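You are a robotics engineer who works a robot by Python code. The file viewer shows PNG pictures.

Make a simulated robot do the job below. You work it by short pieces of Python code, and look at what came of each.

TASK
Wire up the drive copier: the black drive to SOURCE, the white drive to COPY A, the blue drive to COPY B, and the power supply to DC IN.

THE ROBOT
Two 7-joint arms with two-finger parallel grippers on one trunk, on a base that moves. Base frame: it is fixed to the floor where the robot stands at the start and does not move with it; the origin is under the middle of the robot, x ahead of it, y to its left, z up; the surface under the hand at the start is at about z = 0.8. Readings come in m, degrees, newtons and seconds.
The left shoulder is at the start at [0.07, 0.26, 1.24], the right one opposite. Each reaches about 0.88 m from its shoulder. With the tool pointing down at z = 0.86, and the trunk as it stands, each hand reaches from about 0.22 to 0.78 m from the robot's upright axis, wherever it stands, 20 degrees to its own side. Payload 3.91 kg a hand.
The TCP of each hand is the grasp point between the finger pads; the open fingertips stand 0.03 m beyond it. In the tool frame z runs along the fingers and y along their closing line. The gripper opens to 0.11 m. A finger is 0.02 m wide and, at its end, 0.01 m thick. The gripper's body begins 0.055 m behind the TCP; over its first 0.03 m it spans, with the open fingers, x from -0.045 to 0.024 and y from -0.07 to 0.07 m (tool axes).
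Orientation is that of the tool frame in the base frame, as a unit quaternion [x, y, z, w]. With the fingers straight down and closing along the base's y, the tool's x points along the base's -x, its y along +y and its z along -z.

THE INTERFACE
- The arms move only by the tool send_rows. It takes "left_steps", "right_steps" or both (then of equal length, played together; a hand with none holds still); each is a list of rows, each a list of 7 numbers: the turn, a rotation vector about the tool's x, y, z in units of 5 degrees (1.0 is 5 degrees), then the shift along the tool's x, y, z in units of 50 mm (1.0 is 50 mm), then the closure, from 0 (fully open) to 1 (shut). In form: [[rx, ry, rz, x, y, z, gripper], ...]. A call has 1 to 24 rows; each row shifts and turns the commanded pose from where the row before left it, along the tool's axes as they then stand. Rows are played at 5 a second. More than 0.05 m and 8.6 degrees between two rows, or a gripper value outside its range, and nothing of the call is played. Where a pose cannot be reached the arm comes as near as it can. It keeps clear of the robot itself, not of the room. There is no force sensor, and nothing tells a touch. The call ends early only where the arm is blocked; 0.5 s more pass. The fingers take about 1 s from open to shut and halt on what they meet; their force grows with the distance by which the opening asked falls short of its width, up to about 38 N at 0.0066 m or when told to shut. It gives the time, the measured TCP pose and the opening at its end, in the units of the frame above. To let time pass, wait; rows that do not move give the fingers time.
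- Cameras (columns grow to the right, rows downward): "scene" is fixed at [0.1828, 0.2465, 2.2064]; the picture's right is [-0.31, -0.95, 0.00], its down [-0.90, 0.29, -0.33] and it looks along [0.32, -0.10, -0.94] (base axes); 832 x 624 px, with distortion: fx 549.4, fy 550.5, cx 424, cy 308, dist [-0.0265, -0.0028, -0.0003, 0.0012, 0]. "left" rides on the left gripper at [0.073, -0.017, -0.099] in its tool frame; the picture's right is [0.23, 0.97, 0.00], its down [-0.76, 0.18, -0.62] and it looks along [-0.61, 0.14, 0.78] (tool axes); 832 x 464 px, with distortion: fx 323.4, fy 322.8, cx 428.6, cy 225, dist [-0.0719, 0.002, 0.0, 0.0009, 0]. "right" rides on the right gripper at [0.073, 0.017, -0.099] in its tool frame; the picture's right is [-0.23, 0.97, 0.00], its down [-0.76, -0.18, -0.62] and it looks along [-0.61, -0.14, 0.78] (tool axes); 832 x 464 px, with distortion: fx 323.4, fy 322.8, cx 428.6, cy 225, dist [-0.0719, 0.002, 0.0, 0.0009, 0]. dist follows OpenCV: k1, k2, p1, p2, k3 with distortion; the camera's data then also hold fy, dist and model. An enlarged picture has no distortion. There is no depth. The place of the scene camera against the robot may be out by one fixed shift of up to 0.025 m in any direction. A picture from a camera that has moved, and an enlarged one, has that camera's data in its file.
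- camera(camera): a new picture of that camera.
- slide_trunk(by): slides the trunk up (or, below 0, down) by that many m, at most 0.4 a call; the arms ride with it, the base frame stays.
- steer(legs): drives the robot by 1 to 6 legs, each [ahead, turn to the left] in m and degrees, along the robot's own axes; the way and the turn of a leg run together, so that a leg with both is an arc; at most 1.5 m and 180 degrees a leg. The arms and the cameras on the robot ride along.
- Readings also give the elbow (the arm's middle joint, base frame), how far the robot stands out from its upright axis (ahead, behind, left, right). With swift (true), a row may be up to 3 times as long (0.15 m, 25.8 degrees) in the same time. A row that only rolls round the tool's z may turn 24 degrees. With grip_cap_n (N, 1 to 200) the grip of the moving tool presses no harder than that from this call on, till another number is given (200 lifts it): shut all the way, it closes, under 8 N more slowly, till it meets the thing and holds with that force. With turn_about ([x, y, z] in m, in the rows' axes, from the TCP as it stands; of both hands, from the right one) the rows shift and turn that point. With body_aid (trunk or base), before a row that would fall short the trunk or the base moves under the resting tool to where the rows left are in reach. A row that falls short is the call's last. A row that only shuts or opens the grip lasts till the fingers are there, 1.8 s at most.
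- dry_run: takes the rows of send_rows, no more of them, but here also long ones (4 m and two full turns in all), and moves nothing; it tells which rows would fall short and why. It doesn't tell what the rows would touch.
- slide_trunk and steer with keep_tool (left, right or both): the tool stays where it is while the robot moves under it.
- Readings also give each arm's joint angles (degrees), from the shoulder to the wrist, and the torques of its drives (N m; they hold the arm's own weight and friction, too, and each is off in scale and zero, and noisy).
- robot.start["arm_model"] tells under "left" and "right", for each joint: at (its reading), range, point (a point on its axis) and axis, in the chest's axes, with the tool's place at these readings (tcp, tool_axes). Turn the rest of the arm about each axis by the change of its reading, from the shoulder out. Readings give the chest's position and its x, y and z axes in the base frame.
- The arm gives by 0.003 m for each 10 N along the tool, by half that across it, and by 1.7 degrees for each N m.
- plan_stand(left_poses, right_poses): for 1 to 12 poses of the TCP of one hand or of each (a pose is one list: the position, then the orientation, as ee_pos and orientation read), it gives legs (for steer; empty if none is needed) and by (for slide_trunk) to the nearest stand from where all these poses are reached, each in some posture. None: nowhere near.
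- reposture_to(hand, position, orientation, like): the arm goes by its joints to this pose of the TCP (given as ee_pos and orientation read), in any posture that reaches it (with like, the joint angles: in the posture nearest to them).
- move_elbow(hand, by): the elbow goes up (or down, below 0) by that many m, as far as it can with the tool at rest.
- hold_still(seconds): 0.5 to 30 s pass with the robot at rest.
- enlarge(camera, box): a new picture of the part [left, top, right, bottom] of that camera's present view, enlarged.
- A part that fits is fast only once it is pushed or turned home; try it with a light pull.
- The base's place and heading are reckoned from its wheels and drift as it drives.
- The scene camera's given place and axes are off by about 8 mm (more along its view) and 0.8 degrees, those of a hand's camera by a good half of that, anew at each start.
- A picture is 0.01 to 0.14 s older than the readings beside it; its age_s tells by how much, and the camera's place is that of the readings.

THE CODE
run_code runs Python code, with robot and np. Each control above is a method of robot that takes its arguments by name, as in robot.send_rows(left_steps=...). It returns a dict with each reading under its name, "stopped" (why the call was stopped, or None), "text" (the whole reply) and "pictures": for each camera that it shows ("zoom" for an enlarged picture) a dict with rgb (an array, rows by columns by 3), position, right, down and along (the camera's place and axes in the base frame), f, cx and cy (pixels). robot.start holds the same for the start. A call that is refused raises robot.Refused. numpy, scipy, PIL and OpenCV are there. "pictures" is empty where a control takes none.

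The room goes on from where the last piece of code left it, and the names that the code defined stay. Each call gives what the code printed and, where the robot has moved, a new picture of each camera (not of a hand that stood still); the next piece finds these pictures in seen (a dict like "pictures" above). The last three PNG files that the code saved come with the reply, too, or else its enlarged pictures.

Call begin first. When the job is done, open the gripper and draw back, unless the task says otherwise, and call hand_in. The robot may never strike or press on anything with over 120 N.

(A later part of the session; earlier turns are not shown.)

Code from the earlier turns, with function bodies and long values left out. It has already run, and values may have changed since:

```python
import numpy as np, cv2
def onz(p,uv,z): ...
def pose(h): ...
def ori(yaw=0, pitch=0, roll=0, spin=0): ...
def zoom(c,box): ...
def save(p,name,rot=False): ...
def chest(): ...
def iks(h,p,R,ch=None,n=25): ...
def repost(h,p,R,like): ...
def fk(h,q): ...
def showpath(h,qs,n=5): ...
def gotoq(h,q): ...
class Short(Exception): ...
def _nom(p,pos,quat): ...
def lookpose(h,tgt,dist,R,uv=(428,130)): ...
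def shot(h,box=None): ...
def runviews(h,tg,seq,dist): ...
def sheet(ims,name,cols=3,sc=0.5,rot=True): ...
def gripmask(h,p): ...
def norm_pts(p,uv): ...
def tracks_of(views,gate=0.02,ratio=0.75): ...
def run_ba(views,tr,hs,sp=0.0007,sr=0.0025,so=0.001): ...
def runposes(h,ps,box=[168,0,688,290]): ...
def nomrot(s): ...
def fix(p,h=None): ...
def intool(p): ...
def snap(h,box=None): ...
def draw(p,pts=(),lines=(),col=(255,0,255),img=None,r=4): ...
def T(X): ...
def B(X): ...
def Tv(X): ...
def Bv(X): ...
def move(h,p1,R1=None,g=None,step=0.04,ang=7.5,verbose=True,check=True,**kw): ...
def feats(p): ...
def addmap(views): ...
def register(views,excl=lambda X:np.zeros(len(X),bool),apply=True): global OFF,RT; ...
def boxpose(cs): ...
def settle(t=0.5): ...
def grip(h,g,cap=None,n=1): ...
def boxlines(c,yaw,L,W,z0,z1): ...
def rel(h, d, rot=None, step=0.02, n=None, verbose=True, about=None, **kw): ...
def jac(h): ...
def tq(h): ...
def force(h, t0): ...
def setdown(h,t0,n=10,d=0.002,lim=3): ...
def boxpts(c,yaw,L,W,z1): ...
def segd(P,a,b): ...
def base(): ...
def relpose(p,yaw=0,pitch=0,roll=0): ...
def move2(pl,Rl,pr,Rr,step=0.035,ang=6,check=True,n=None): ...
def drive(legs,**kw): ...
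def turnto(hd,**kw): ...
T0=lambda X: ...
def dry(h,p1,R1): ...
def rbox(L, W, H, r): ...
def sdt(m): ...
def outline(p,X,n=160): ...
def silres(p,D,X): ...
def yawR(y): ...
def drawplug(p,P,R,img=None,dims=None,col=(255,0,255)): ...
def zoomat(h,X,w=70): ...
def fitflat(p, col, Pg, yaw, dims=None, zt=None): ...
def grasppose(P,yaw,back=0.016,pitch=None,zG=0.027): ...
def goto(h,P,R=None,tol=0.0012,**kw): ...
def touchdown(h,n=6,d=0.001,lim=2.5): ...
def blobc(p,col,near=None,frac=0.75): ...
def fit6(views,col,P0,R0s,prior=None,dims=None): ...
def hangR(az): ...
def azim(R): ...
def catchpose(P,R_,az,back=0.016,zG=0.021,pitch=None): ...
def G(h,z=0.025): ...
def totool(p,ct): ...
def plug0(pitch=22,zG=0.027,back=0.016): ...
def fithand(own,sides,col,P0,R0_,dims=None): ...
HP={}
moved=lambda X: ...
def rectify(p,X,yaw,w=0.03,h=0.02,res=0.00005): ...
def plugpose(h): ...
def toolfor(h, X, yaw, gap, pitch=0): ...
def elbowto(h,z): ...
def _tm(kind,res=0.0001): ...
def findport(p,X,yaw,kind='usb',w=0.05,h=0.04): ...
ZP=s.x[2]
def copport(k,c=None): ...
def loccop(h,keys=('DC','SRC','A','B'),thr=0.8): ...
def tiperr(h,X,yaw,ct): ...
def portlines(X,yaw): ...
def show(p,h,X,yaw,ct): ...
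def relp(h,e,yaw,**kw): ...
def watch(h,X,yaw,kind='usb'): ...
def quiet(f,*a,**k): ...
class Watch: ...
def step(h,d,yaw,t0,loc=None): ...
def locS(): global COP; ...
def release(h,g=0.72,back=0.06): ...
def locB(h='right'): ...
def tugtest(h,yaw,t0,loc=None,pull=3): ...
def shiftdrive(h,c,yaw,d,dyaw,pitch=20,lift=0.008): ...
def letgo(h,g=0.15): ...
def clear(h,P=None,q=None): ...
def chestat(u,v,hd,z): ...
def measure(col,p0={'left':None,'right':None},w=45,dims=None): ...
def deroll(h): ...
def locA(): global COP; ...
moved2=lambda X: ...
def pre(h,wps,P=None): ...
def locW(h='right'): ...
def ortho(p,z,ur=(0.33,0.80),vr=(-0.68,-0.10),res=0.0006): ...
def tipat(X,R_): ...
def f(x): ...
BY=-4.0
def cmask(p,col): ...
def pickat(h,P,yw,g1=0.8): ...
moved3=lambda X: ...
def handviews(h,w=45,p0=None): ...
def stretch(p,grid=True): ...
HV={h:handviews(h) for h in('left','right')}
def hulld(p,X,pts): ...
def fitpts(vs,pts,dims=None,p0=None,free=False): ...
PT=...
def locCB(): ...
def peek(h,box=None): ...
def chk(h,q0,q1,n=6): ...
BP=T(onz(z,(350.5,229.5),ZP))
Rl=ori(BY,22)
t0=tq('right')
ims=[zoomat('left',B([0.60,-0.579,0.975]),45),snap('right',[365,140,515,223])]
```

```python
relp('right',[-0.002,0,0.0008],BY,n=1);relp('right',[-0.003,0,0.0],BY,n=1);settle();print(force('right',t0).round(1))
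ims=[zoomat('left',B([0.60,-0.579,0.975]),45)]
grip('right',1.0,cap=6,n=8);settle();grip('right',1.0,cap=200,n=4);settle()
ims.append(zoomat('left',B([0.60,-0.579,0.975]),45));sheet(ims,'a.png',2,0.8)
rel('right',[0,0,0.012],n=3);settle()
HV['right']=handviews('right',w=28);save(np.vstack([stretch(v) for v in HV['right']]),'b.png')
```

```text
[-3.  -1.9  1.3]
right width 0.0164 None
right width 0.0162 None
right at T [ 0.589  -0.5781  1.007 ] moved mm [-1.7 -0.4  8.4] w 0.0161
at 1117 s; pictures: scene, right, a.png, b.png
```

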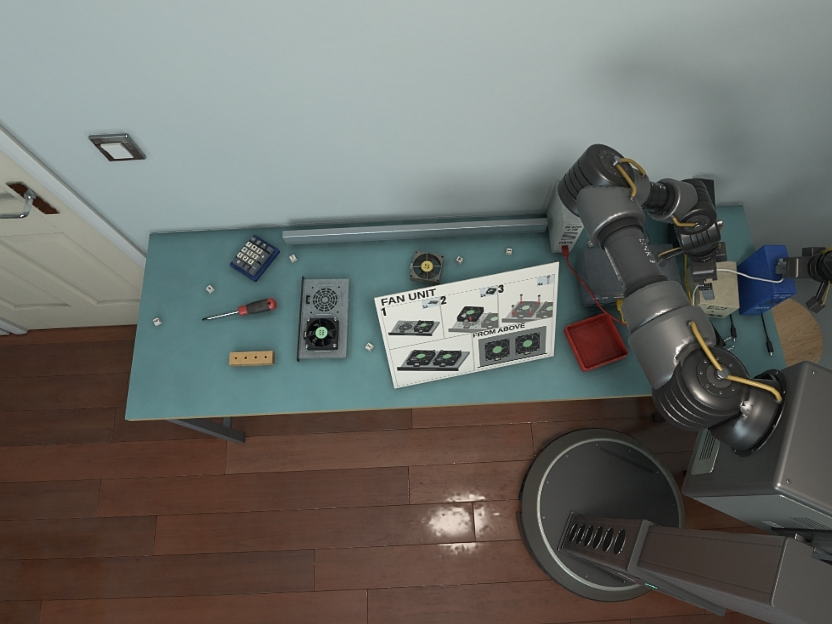

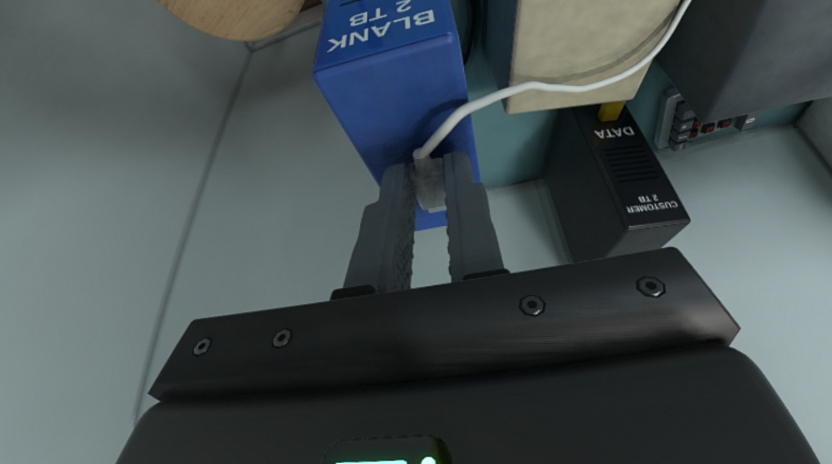

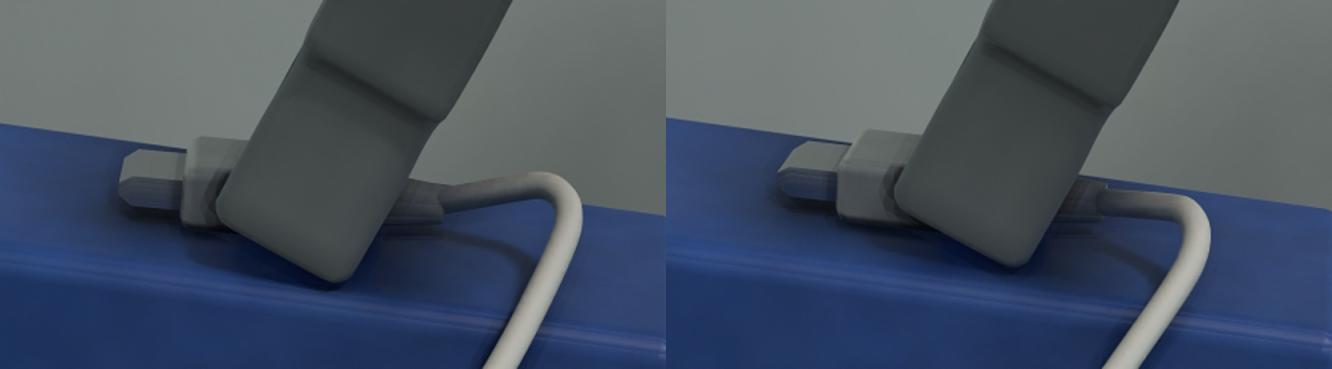

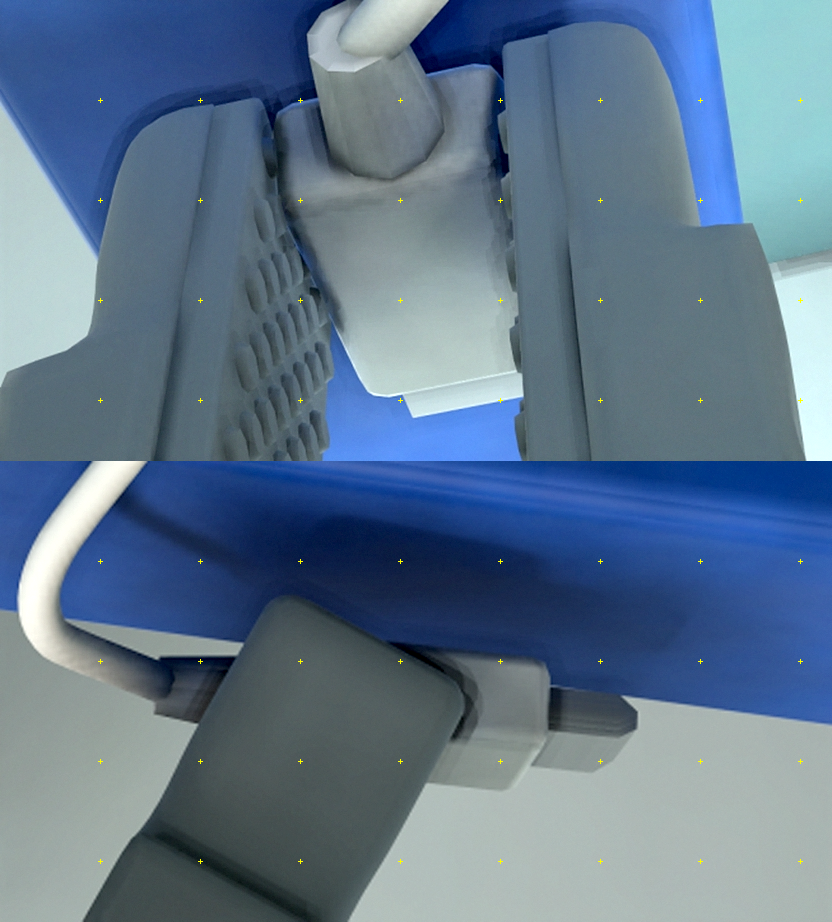

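```python
PT['right']=[[(280,112),(295,104),(316,98),(430,74),(470,65),(490,66),(277,140),(279,195),(300,255),(335,330),(355,370),(368,391),(388,396),(450,385),(512,373)],
 [(400,183),(470,191),(535,199),(549,211),(545,277),(525,314),(510,328),(490,328),(435,322)]]
P,R_,ims=fitpts(HV['right'],PT['right']);HP['right']=(P,R_);sheet(ims,'a.png',2,0.8,False)
print('plane',(P@np.array([-np.sin(np.radians(22)),0,-np.cos(np.radians(22))])*1000).round(1))
```

```text
front [-17.98  -0.04  33.71] pitch 23.3 roll/yaw [-0.  -0.5] offs [ 1.8 -0.  -0.2] res 0.84
plane -24.5
at 1117 s; pictures: a.png
```

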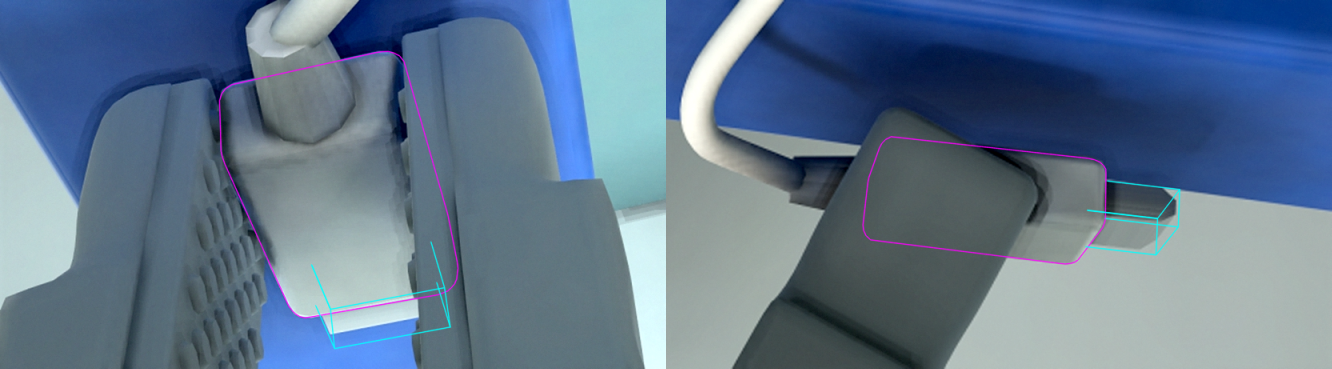

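```python
deroll('right')
Pf,Rf=toolfor('right',B(BP),BY,0.016)
move2(B([0.59,-0.30,1.06]),ori(-103,10),np.r_[Pf[:2],1.012],Rf,step=0.012,ang=4);settle()
p=snap('right');im=ortho(p,0.966,ur=(0.50,0.72),vr=(-0.64,-0.50),res=0.0003);save(im,'a.png')
z=zoomat('right',B(BP),80);uv,sc=findport(z,B(BP),BY);print(sc,T(onz(z,uv,ZP)));save(z,'b.png',True)
save(zoom('scene',[670,220,800,370]),'c.png')
```

```text
right [-18.   -0.   33.7] 23.3
left at T [ 0.5895 -0.2991  1.0597] err [-0.5  0.9 -0.3] w 0.1098 q [  94   39 -119  114  -54   -8   86] elb [ 0.63 -0.05  1.43]
right at T [ 0.4903 -0.5713  1.0122] err [-0.6  1.9  0.2] w 0.0161 q [  74   15 -101  101  -64  -38  144] elb [ 0.29 -0.78  1.31]
0.938671350479126 [ 0.5462 -0.5789  0.8454]
at 1120 s; pictures: scene, right, left, a.png, b.png, c.png
```

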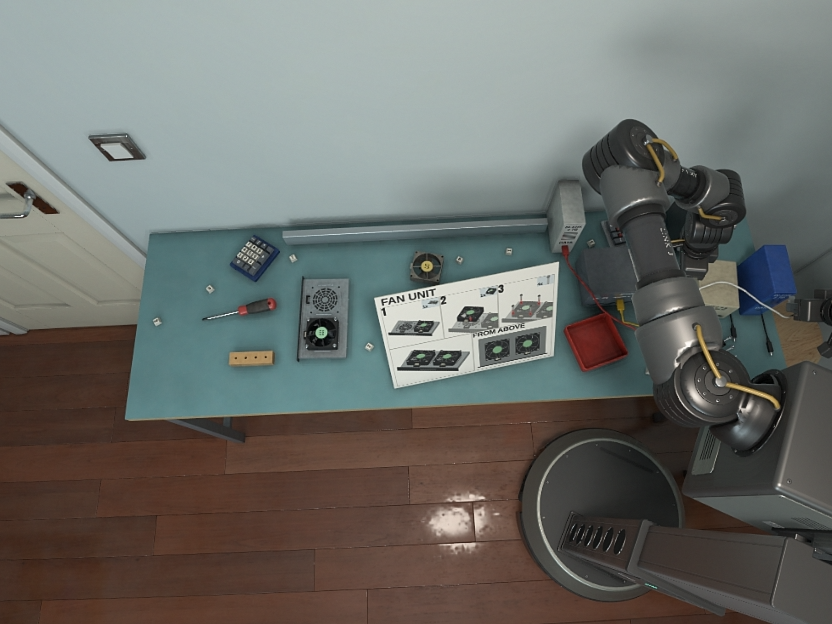

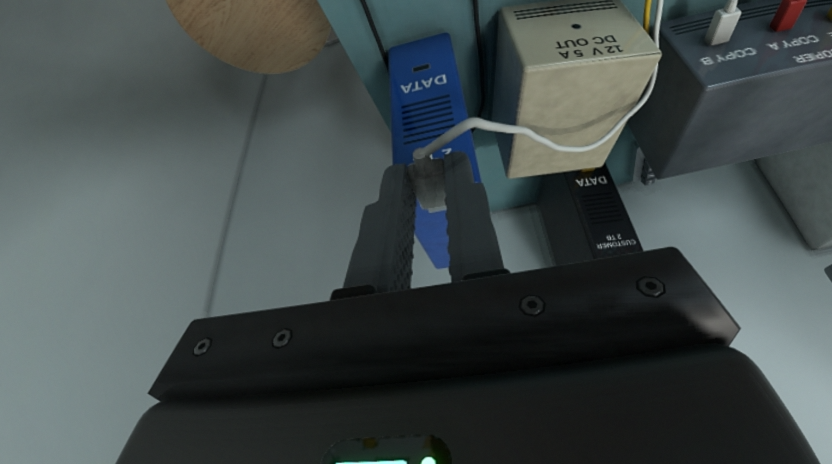

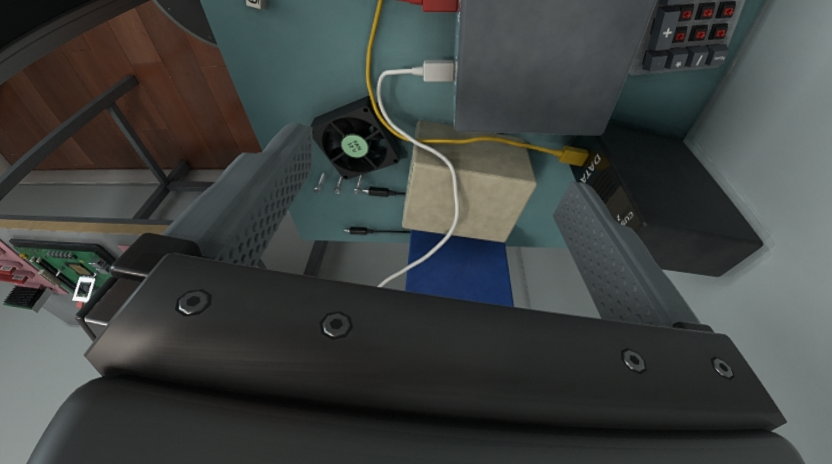

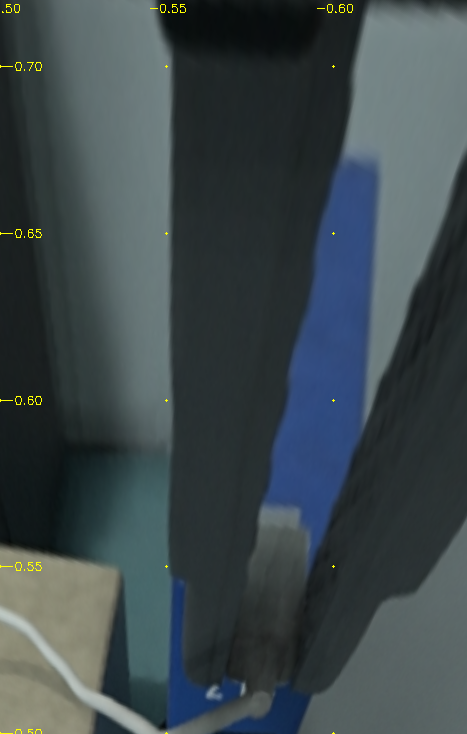

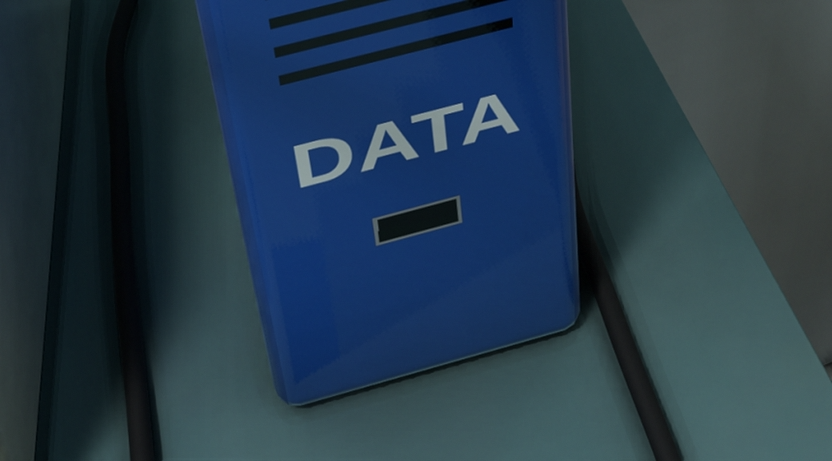

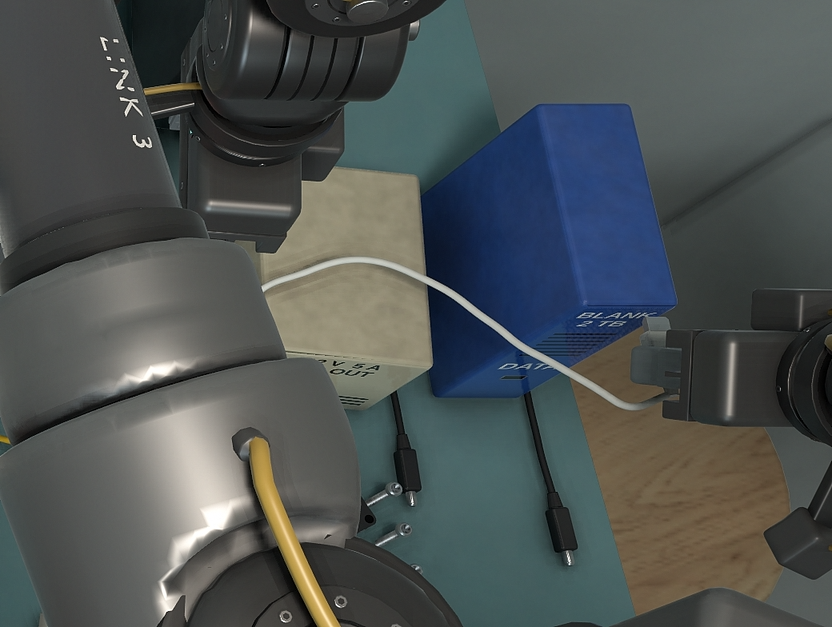

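```python
def dirn(p,a,b,z0,rot=True):
    f=(lambda q:(831-q[0],460-q[1])) if rot else (lambda q:q)
    d=T(onz(p,f(a),z0))-T(onz(p,f(b),z0));return np.degrees(np.arctan2(d[1],d[0]))-90
print(dirn(z,(280,80),(512,22),0.88),dirn(z,(305,404),(565,331),0.803))
BP=np.array([0.5459,-0.5780,ZP]);BY=-4.0
Pf,Rf=toolfor('right',B(BP),BY,0.014)
move('right',Pf+Bv([0,-0.004,0.07]),Rf,step=0.01);settle()
z=zoomat('right',B(BP),80);uv,sc=findport(z,B(BP),BY);print(sc,T(onz(z,uv,ZP)))
move('right',Pf+Bv([0,-0.004,0.03]),Rf,step=0.008);settle()
save(zoom('scene',[670,220,800,370]),'c.png');save(zoomat('left',B([0.56,-0.48,0.87]),120),'b.png',True)
```

```text
-3.709970080621531 -3.866986780149901
right at T [ 0.4946 -0.5804  0.9379] err mm [ 1.5 -2.1 -1.3] deg [-0.   0.1  0. ] w 0.0161 q [  67   15 -105   91  -50  -39  130]
0.9465199708938599 [ 0.5467 -0.5784  0.8454]
right at T [ 0.4912 -0.5769  0.8995] err mm [-2.   1.4  0.3] deg [-0.   0.1  0. ] w 0.0161 q [  63   14 -107   85  -43  -39  124]
at 1124 s; pictures: scene, right, c.png, b.png
```

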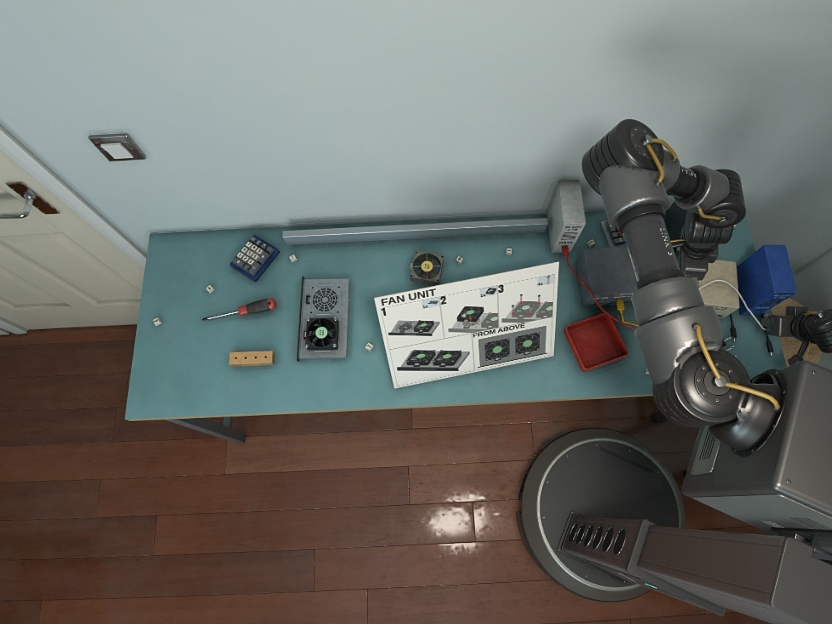

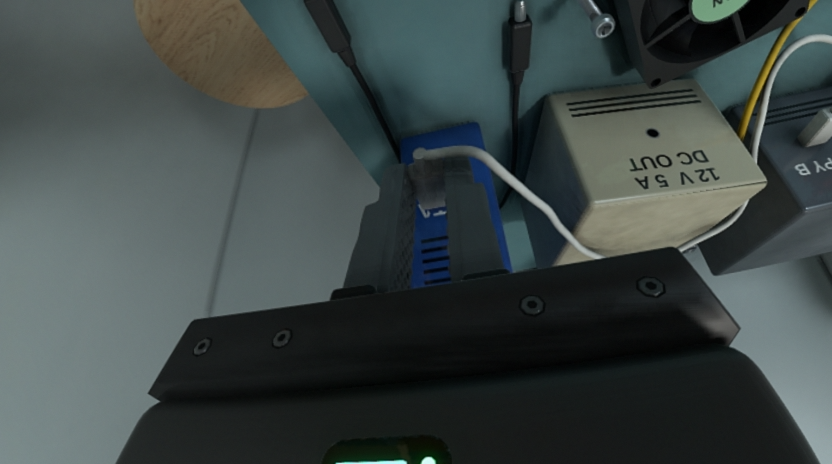

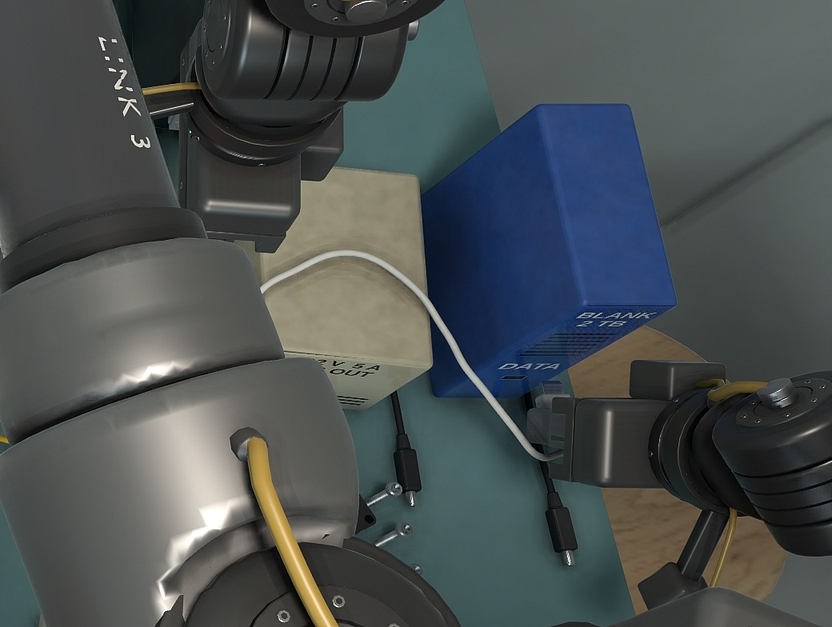

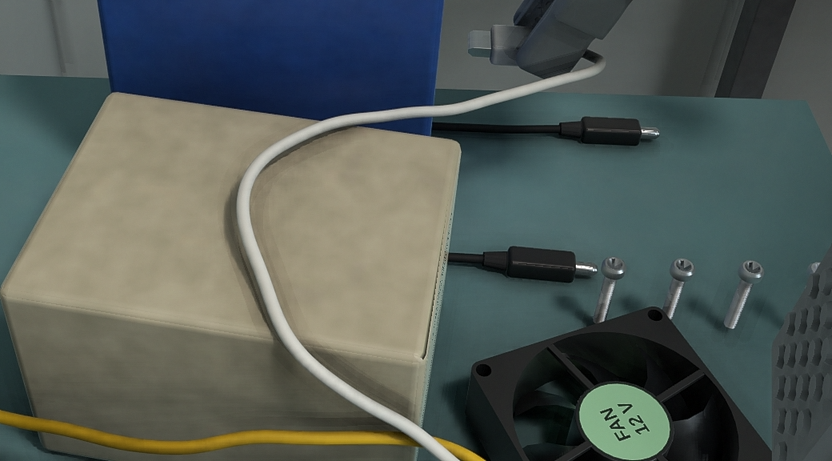

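```python
BP=np.array([0.5462,-0.5782,ZP]);BY=-3.8
Pf,Rf=toolfor('right',B(BP),BY,0.012)
goto('right',Pf+Bv([0,0.002,0.0]),Rf,step=0.007)
z=zoomat('right',B(BP),70);uv,sc=findport(z,B(BP),BY,'usb',0.034,0.026);X=T(onz(z,uv,ZP));print(sc,X)
tiperr('right',B(BP),BY,z['ctool'])
save(show(z,'right',B(BP),BY,z['ctool']),'a.png',True)
save(show(zoomat('left',B(BP)-Bv([0.015,0,0]),35),'right',B(BP),BY,z['ctool']),'b.png',True)
```

```text
right at T [ 0.495  -0.5726  0.8687] err mm [-0.4  0.1 -0.5] w 0.0161 q [  61   12 -110   80  -37  -38  120]
0.7989356517791748 [ 0.5434 -0.5788  0.8454]
  port - tip (along, left, up) mm [11.93 -1.84  1.49] plug angles [ 0.1 -0.4 -0.1]
at 1126 s; pictures: scene, right, a.png, b.png
```

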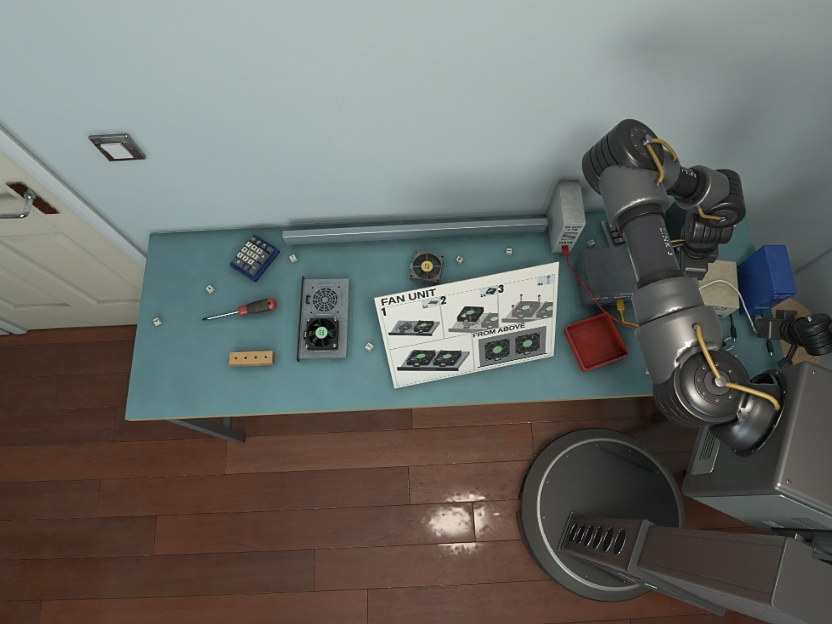

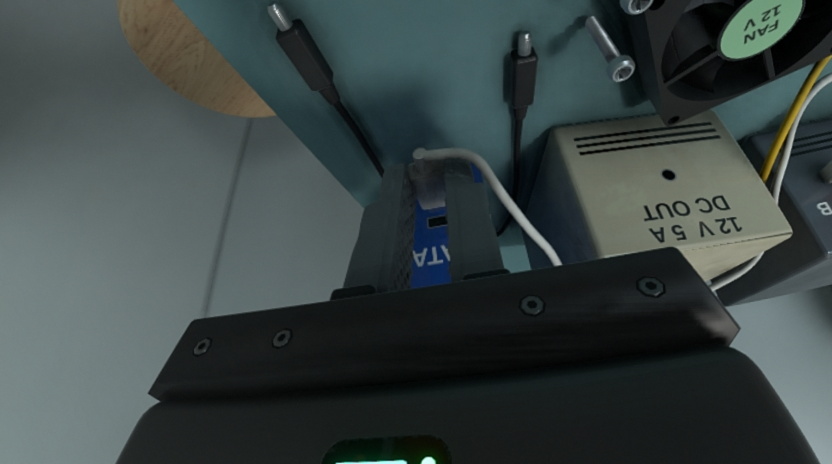

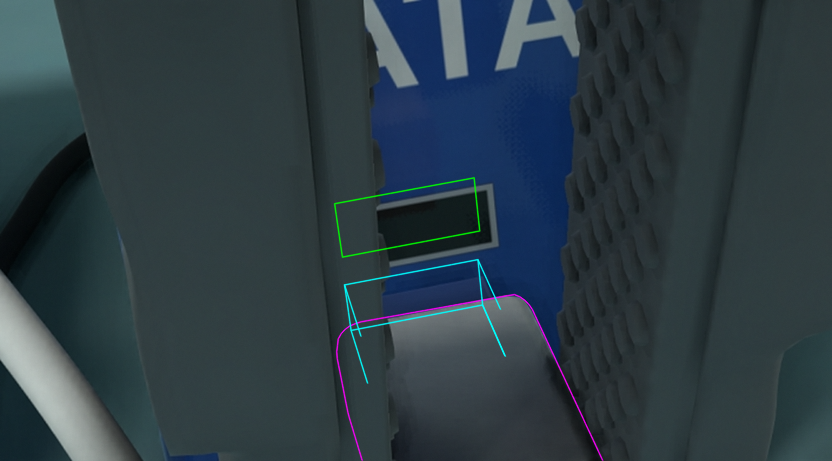

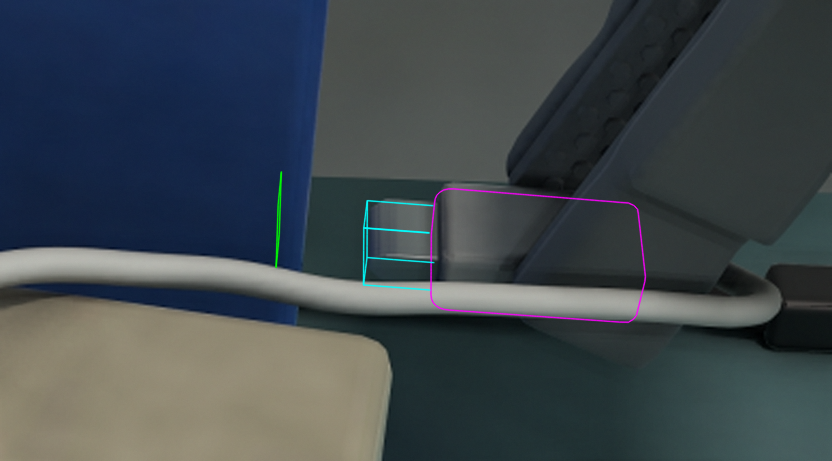

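```python
relp('right',[0.0075,-0.0029,0.0003],BY,n=3);settle()
z=snap('right',[400,185,470,224]);tiperr('right',B(BP),BY,z['ctool']);save(draw(z,lines=portlines(B(BP),BY),img=drawplug(z,z['ctool'][0]+z['ctool'][1]@HP['right'][0],z['ctool'][1]@HP['right'][1],img=stretch(z,False)),col=(0,255,0)),'a.png',True)
```

```text
port - tip (along, left, up) mm [ 3.96  0.05 -0.74] plug angles [ 0.  -0.4 -0.1]
at 1128 s; pictures: scene, right, a.png
```

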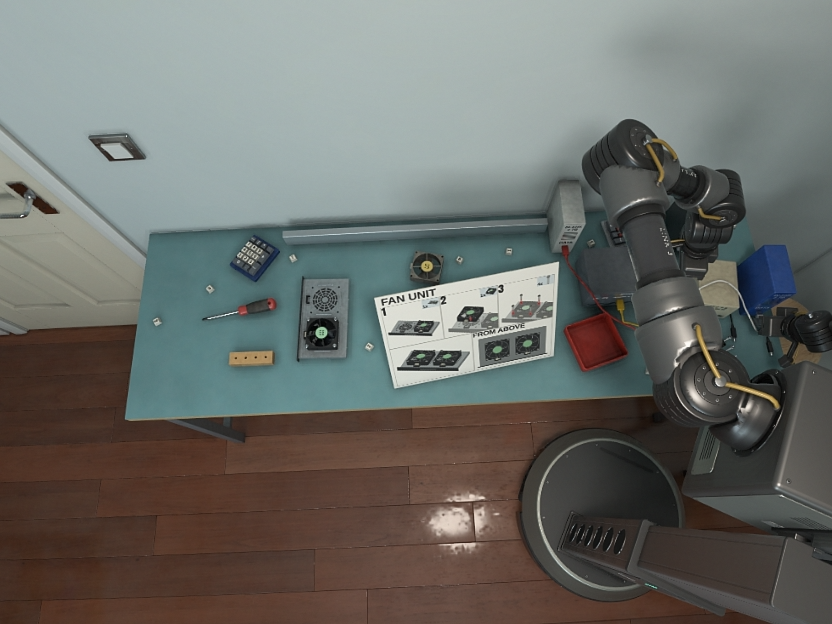

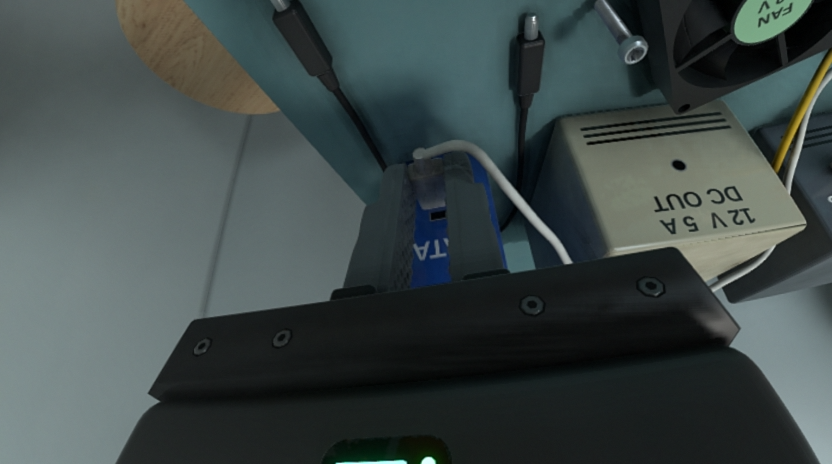

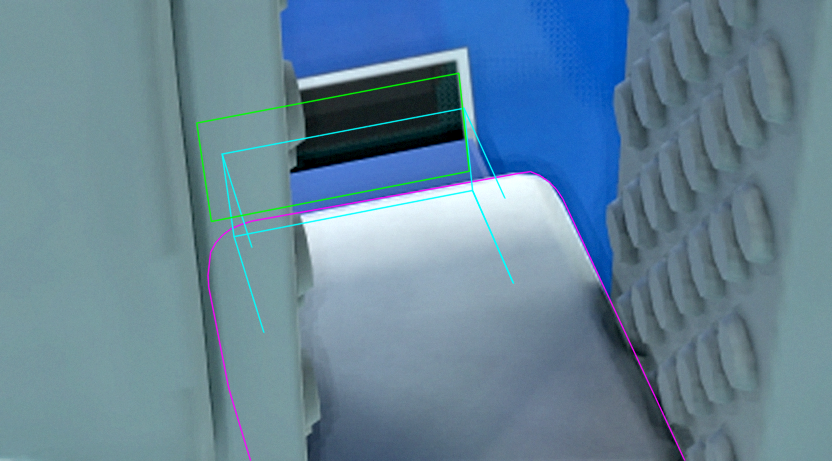

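```python
W=Watch('left',B([0.548,-0.55,0.90]),40)
relp('right',[0.002,0.0001,0],BY,n=1);settle();ims=[];t0=tq('right');P00=pose('right')[0]
for i in range(8):
    F,e=step('right',0.0015,BY,t0,lambda:peek('right'));w=W();print('   drive moved',w.round(1))
    if F[0]>9.0 or abs(w[0])>1:break
sheet(ims,'a.png',4,0.6)
```

```text
F [ 1.8  0.2 -2.7] [ 1.22  0.64 -0.46]
   drive moved [0.1 0. ]
F [ 4.5  0.4 -1.3] [ 3.07  0.93 -1.62]
   drive moved [0.3 0.5]
F [ 5.7 -0.1 -2.3] [ 3.8  -0.05  0.36]
   drive moved [ 0.5 -0.9]
F [ 8.4  0.1 -2.4] [4.39 0.51 0.07]
   drive moved [ 0.8 -0.9]
F [ 9.  -0.1 -4.2] [5.12 1.7  0.67]
   drive moved [ 1.  -0.6]
at 1134 s; pictures: scene, right, a.png
```

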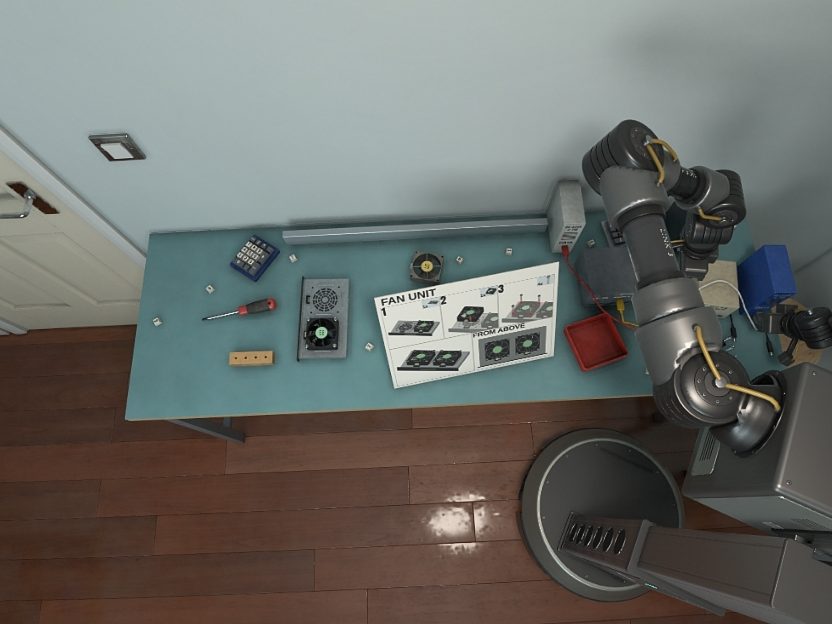

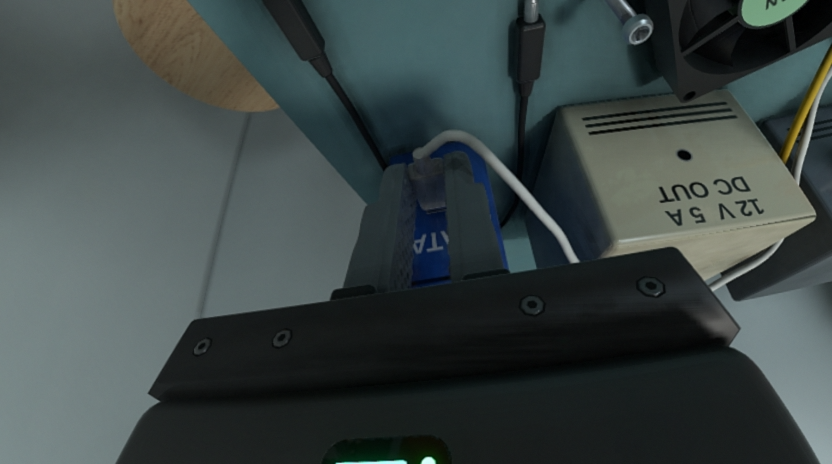

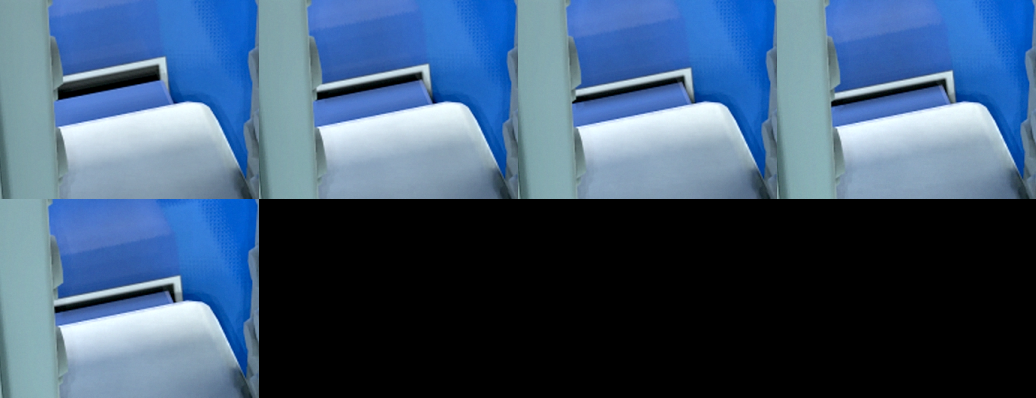

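```python
ims=[]
for i in range(6):
    F,e=step('right',0.0015,BY,t0,lambda:peek('right'));w=W();print('   drive moved',w.round(1))
    if F[0]>13 or abs(w[0])>3:break
sheet(ims,'a.png',3,0.7)
```

```text
F [10.2  0.  -4.1] [5.59 1.61 0.67]
   drive moved [ 1.3 -1.6]
F [13.4  0.2 -5.9] [ 6.89  0.52 -0.52]
   drive moved [ 2.1 -8.9]
at 1135 s; pictures: scene, a.png
```

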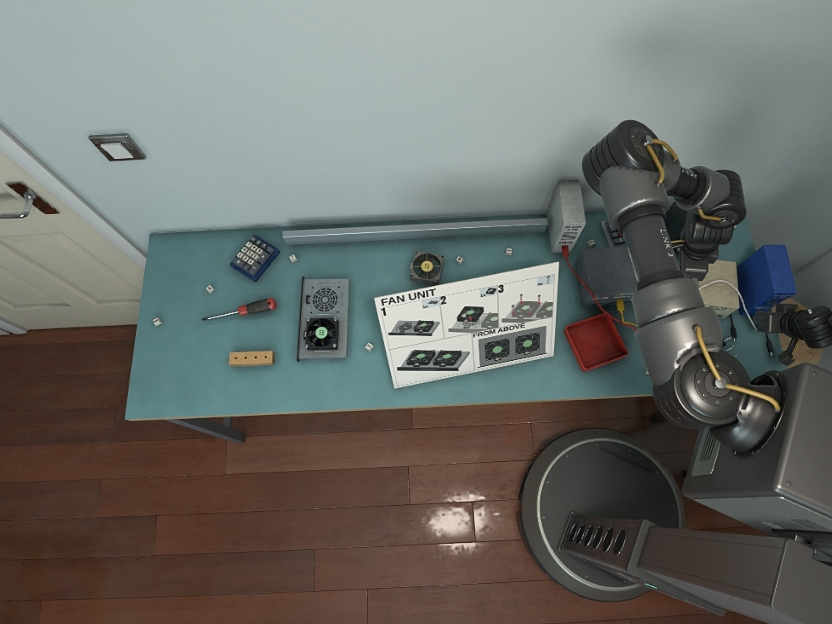

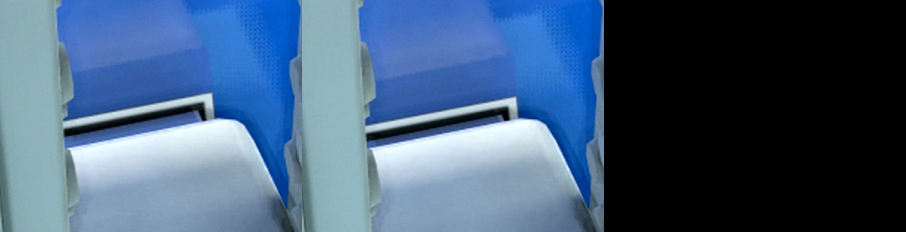

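```python
ims=[]
for i in range(3):
    F,e=step('right',0.0012,BY,t0,lambda:peek('right'))
    if F[0]>17:break
sheet(ims,'a.png',3,0.7);save(zoom('scene',[670,220,800,370]),'c.png')
```

```text
F [ 8.7  0.6 -2.9] [10.16  0.09 -0.22]
F [10.9  0.7 -4.7] [11.19  0.21  0.69]
F [12.3  0.9 -4.7] [10.57  0.79  0.7 ]
at 1138 s; pictures: scene, right, a.png, c.png
```

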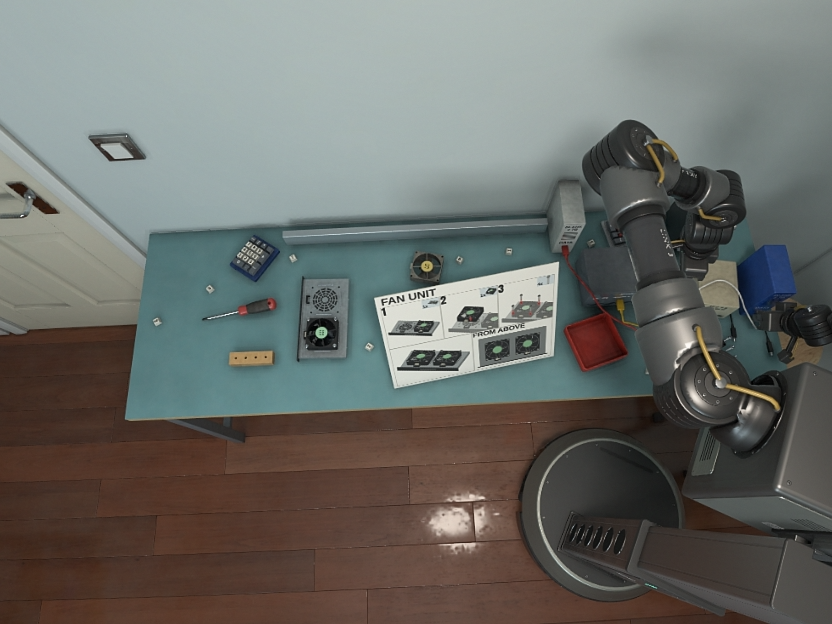

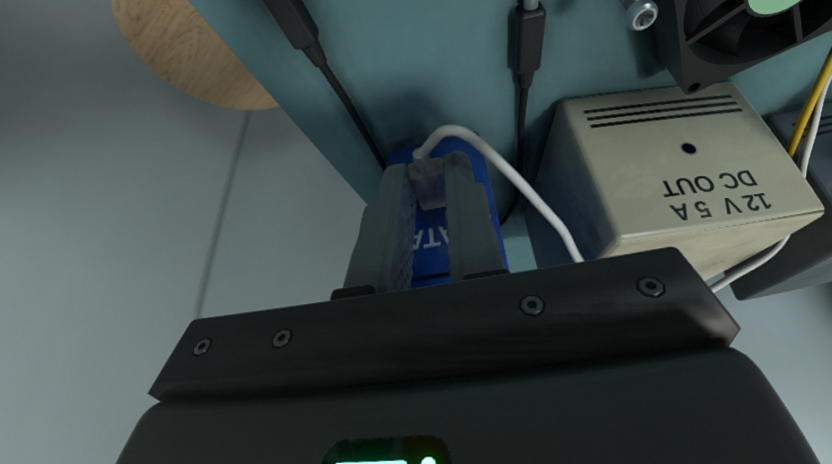

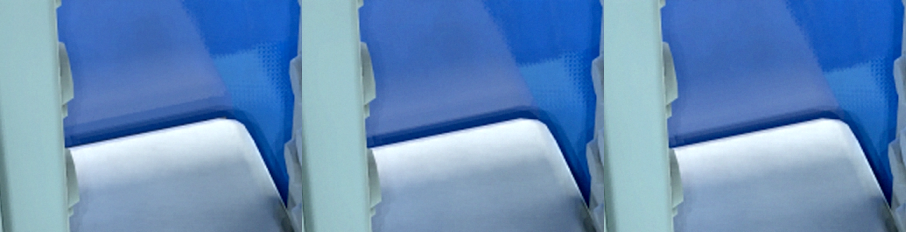

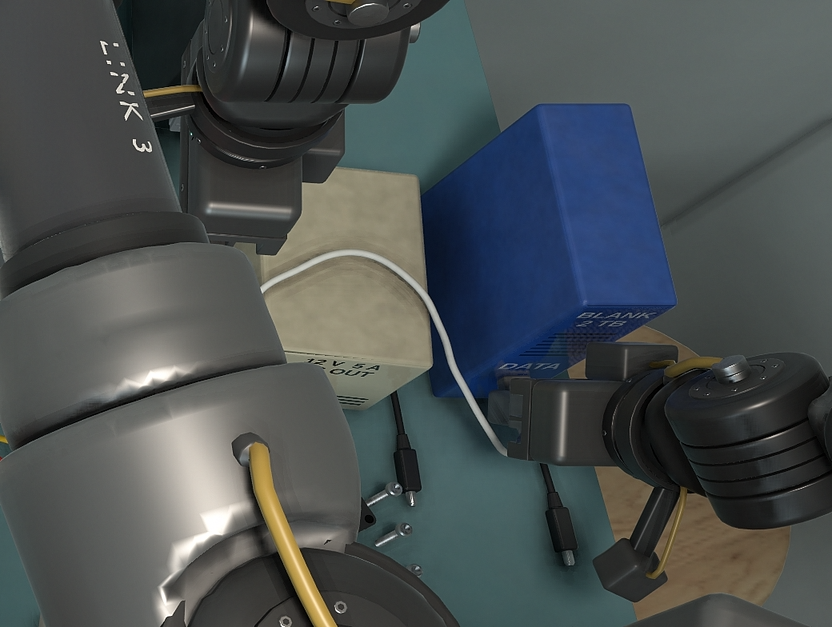

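```python
ims=[];tugtest('right',BY,t0,lambda:peek('right'));sheet(ims,'a.png',4,0.5)
grip('right',0.77);settle()
rel('right',[-0.012,0,0.05],step=0.01);rel('right',[-0.015,0,0.04],step=0.015);settle()
save(zoomat('right',B(BP)-Bv([0.012,0,0]),70),'b.png',True);save(zoom('scene',[670,220,800,370]),'c.png')
```

```text
F [ 6.3  0.9 -2.1] [10.48  0.76  0.67]
F [0.8 0.2 1.6] [11.01  2.06 -0.04]
F [-2.3  0.3  0.4] [10.4  -0.29 -0.18]
F [-4.2  0.3  0.3] [11.59  1.78 -0.95]
F [-0.1  0.6 -3.2] [11.62  1.78 -0.85]
F [ 3.3  0.7 -3.5] [11.15  0.89 -0.64]
right width 0.025 None
right at T [ 0.5025 -0.5774  0.9194] moved mm [-12.5  -1.8  48.9] w 0.025
right at T [ 0.4875 -0.5763  0.9587] moved mm [-15.    1.1  39.3] w 0.025
at 1148 s; pictures: scene, right, a.png, b.png, c.png
```

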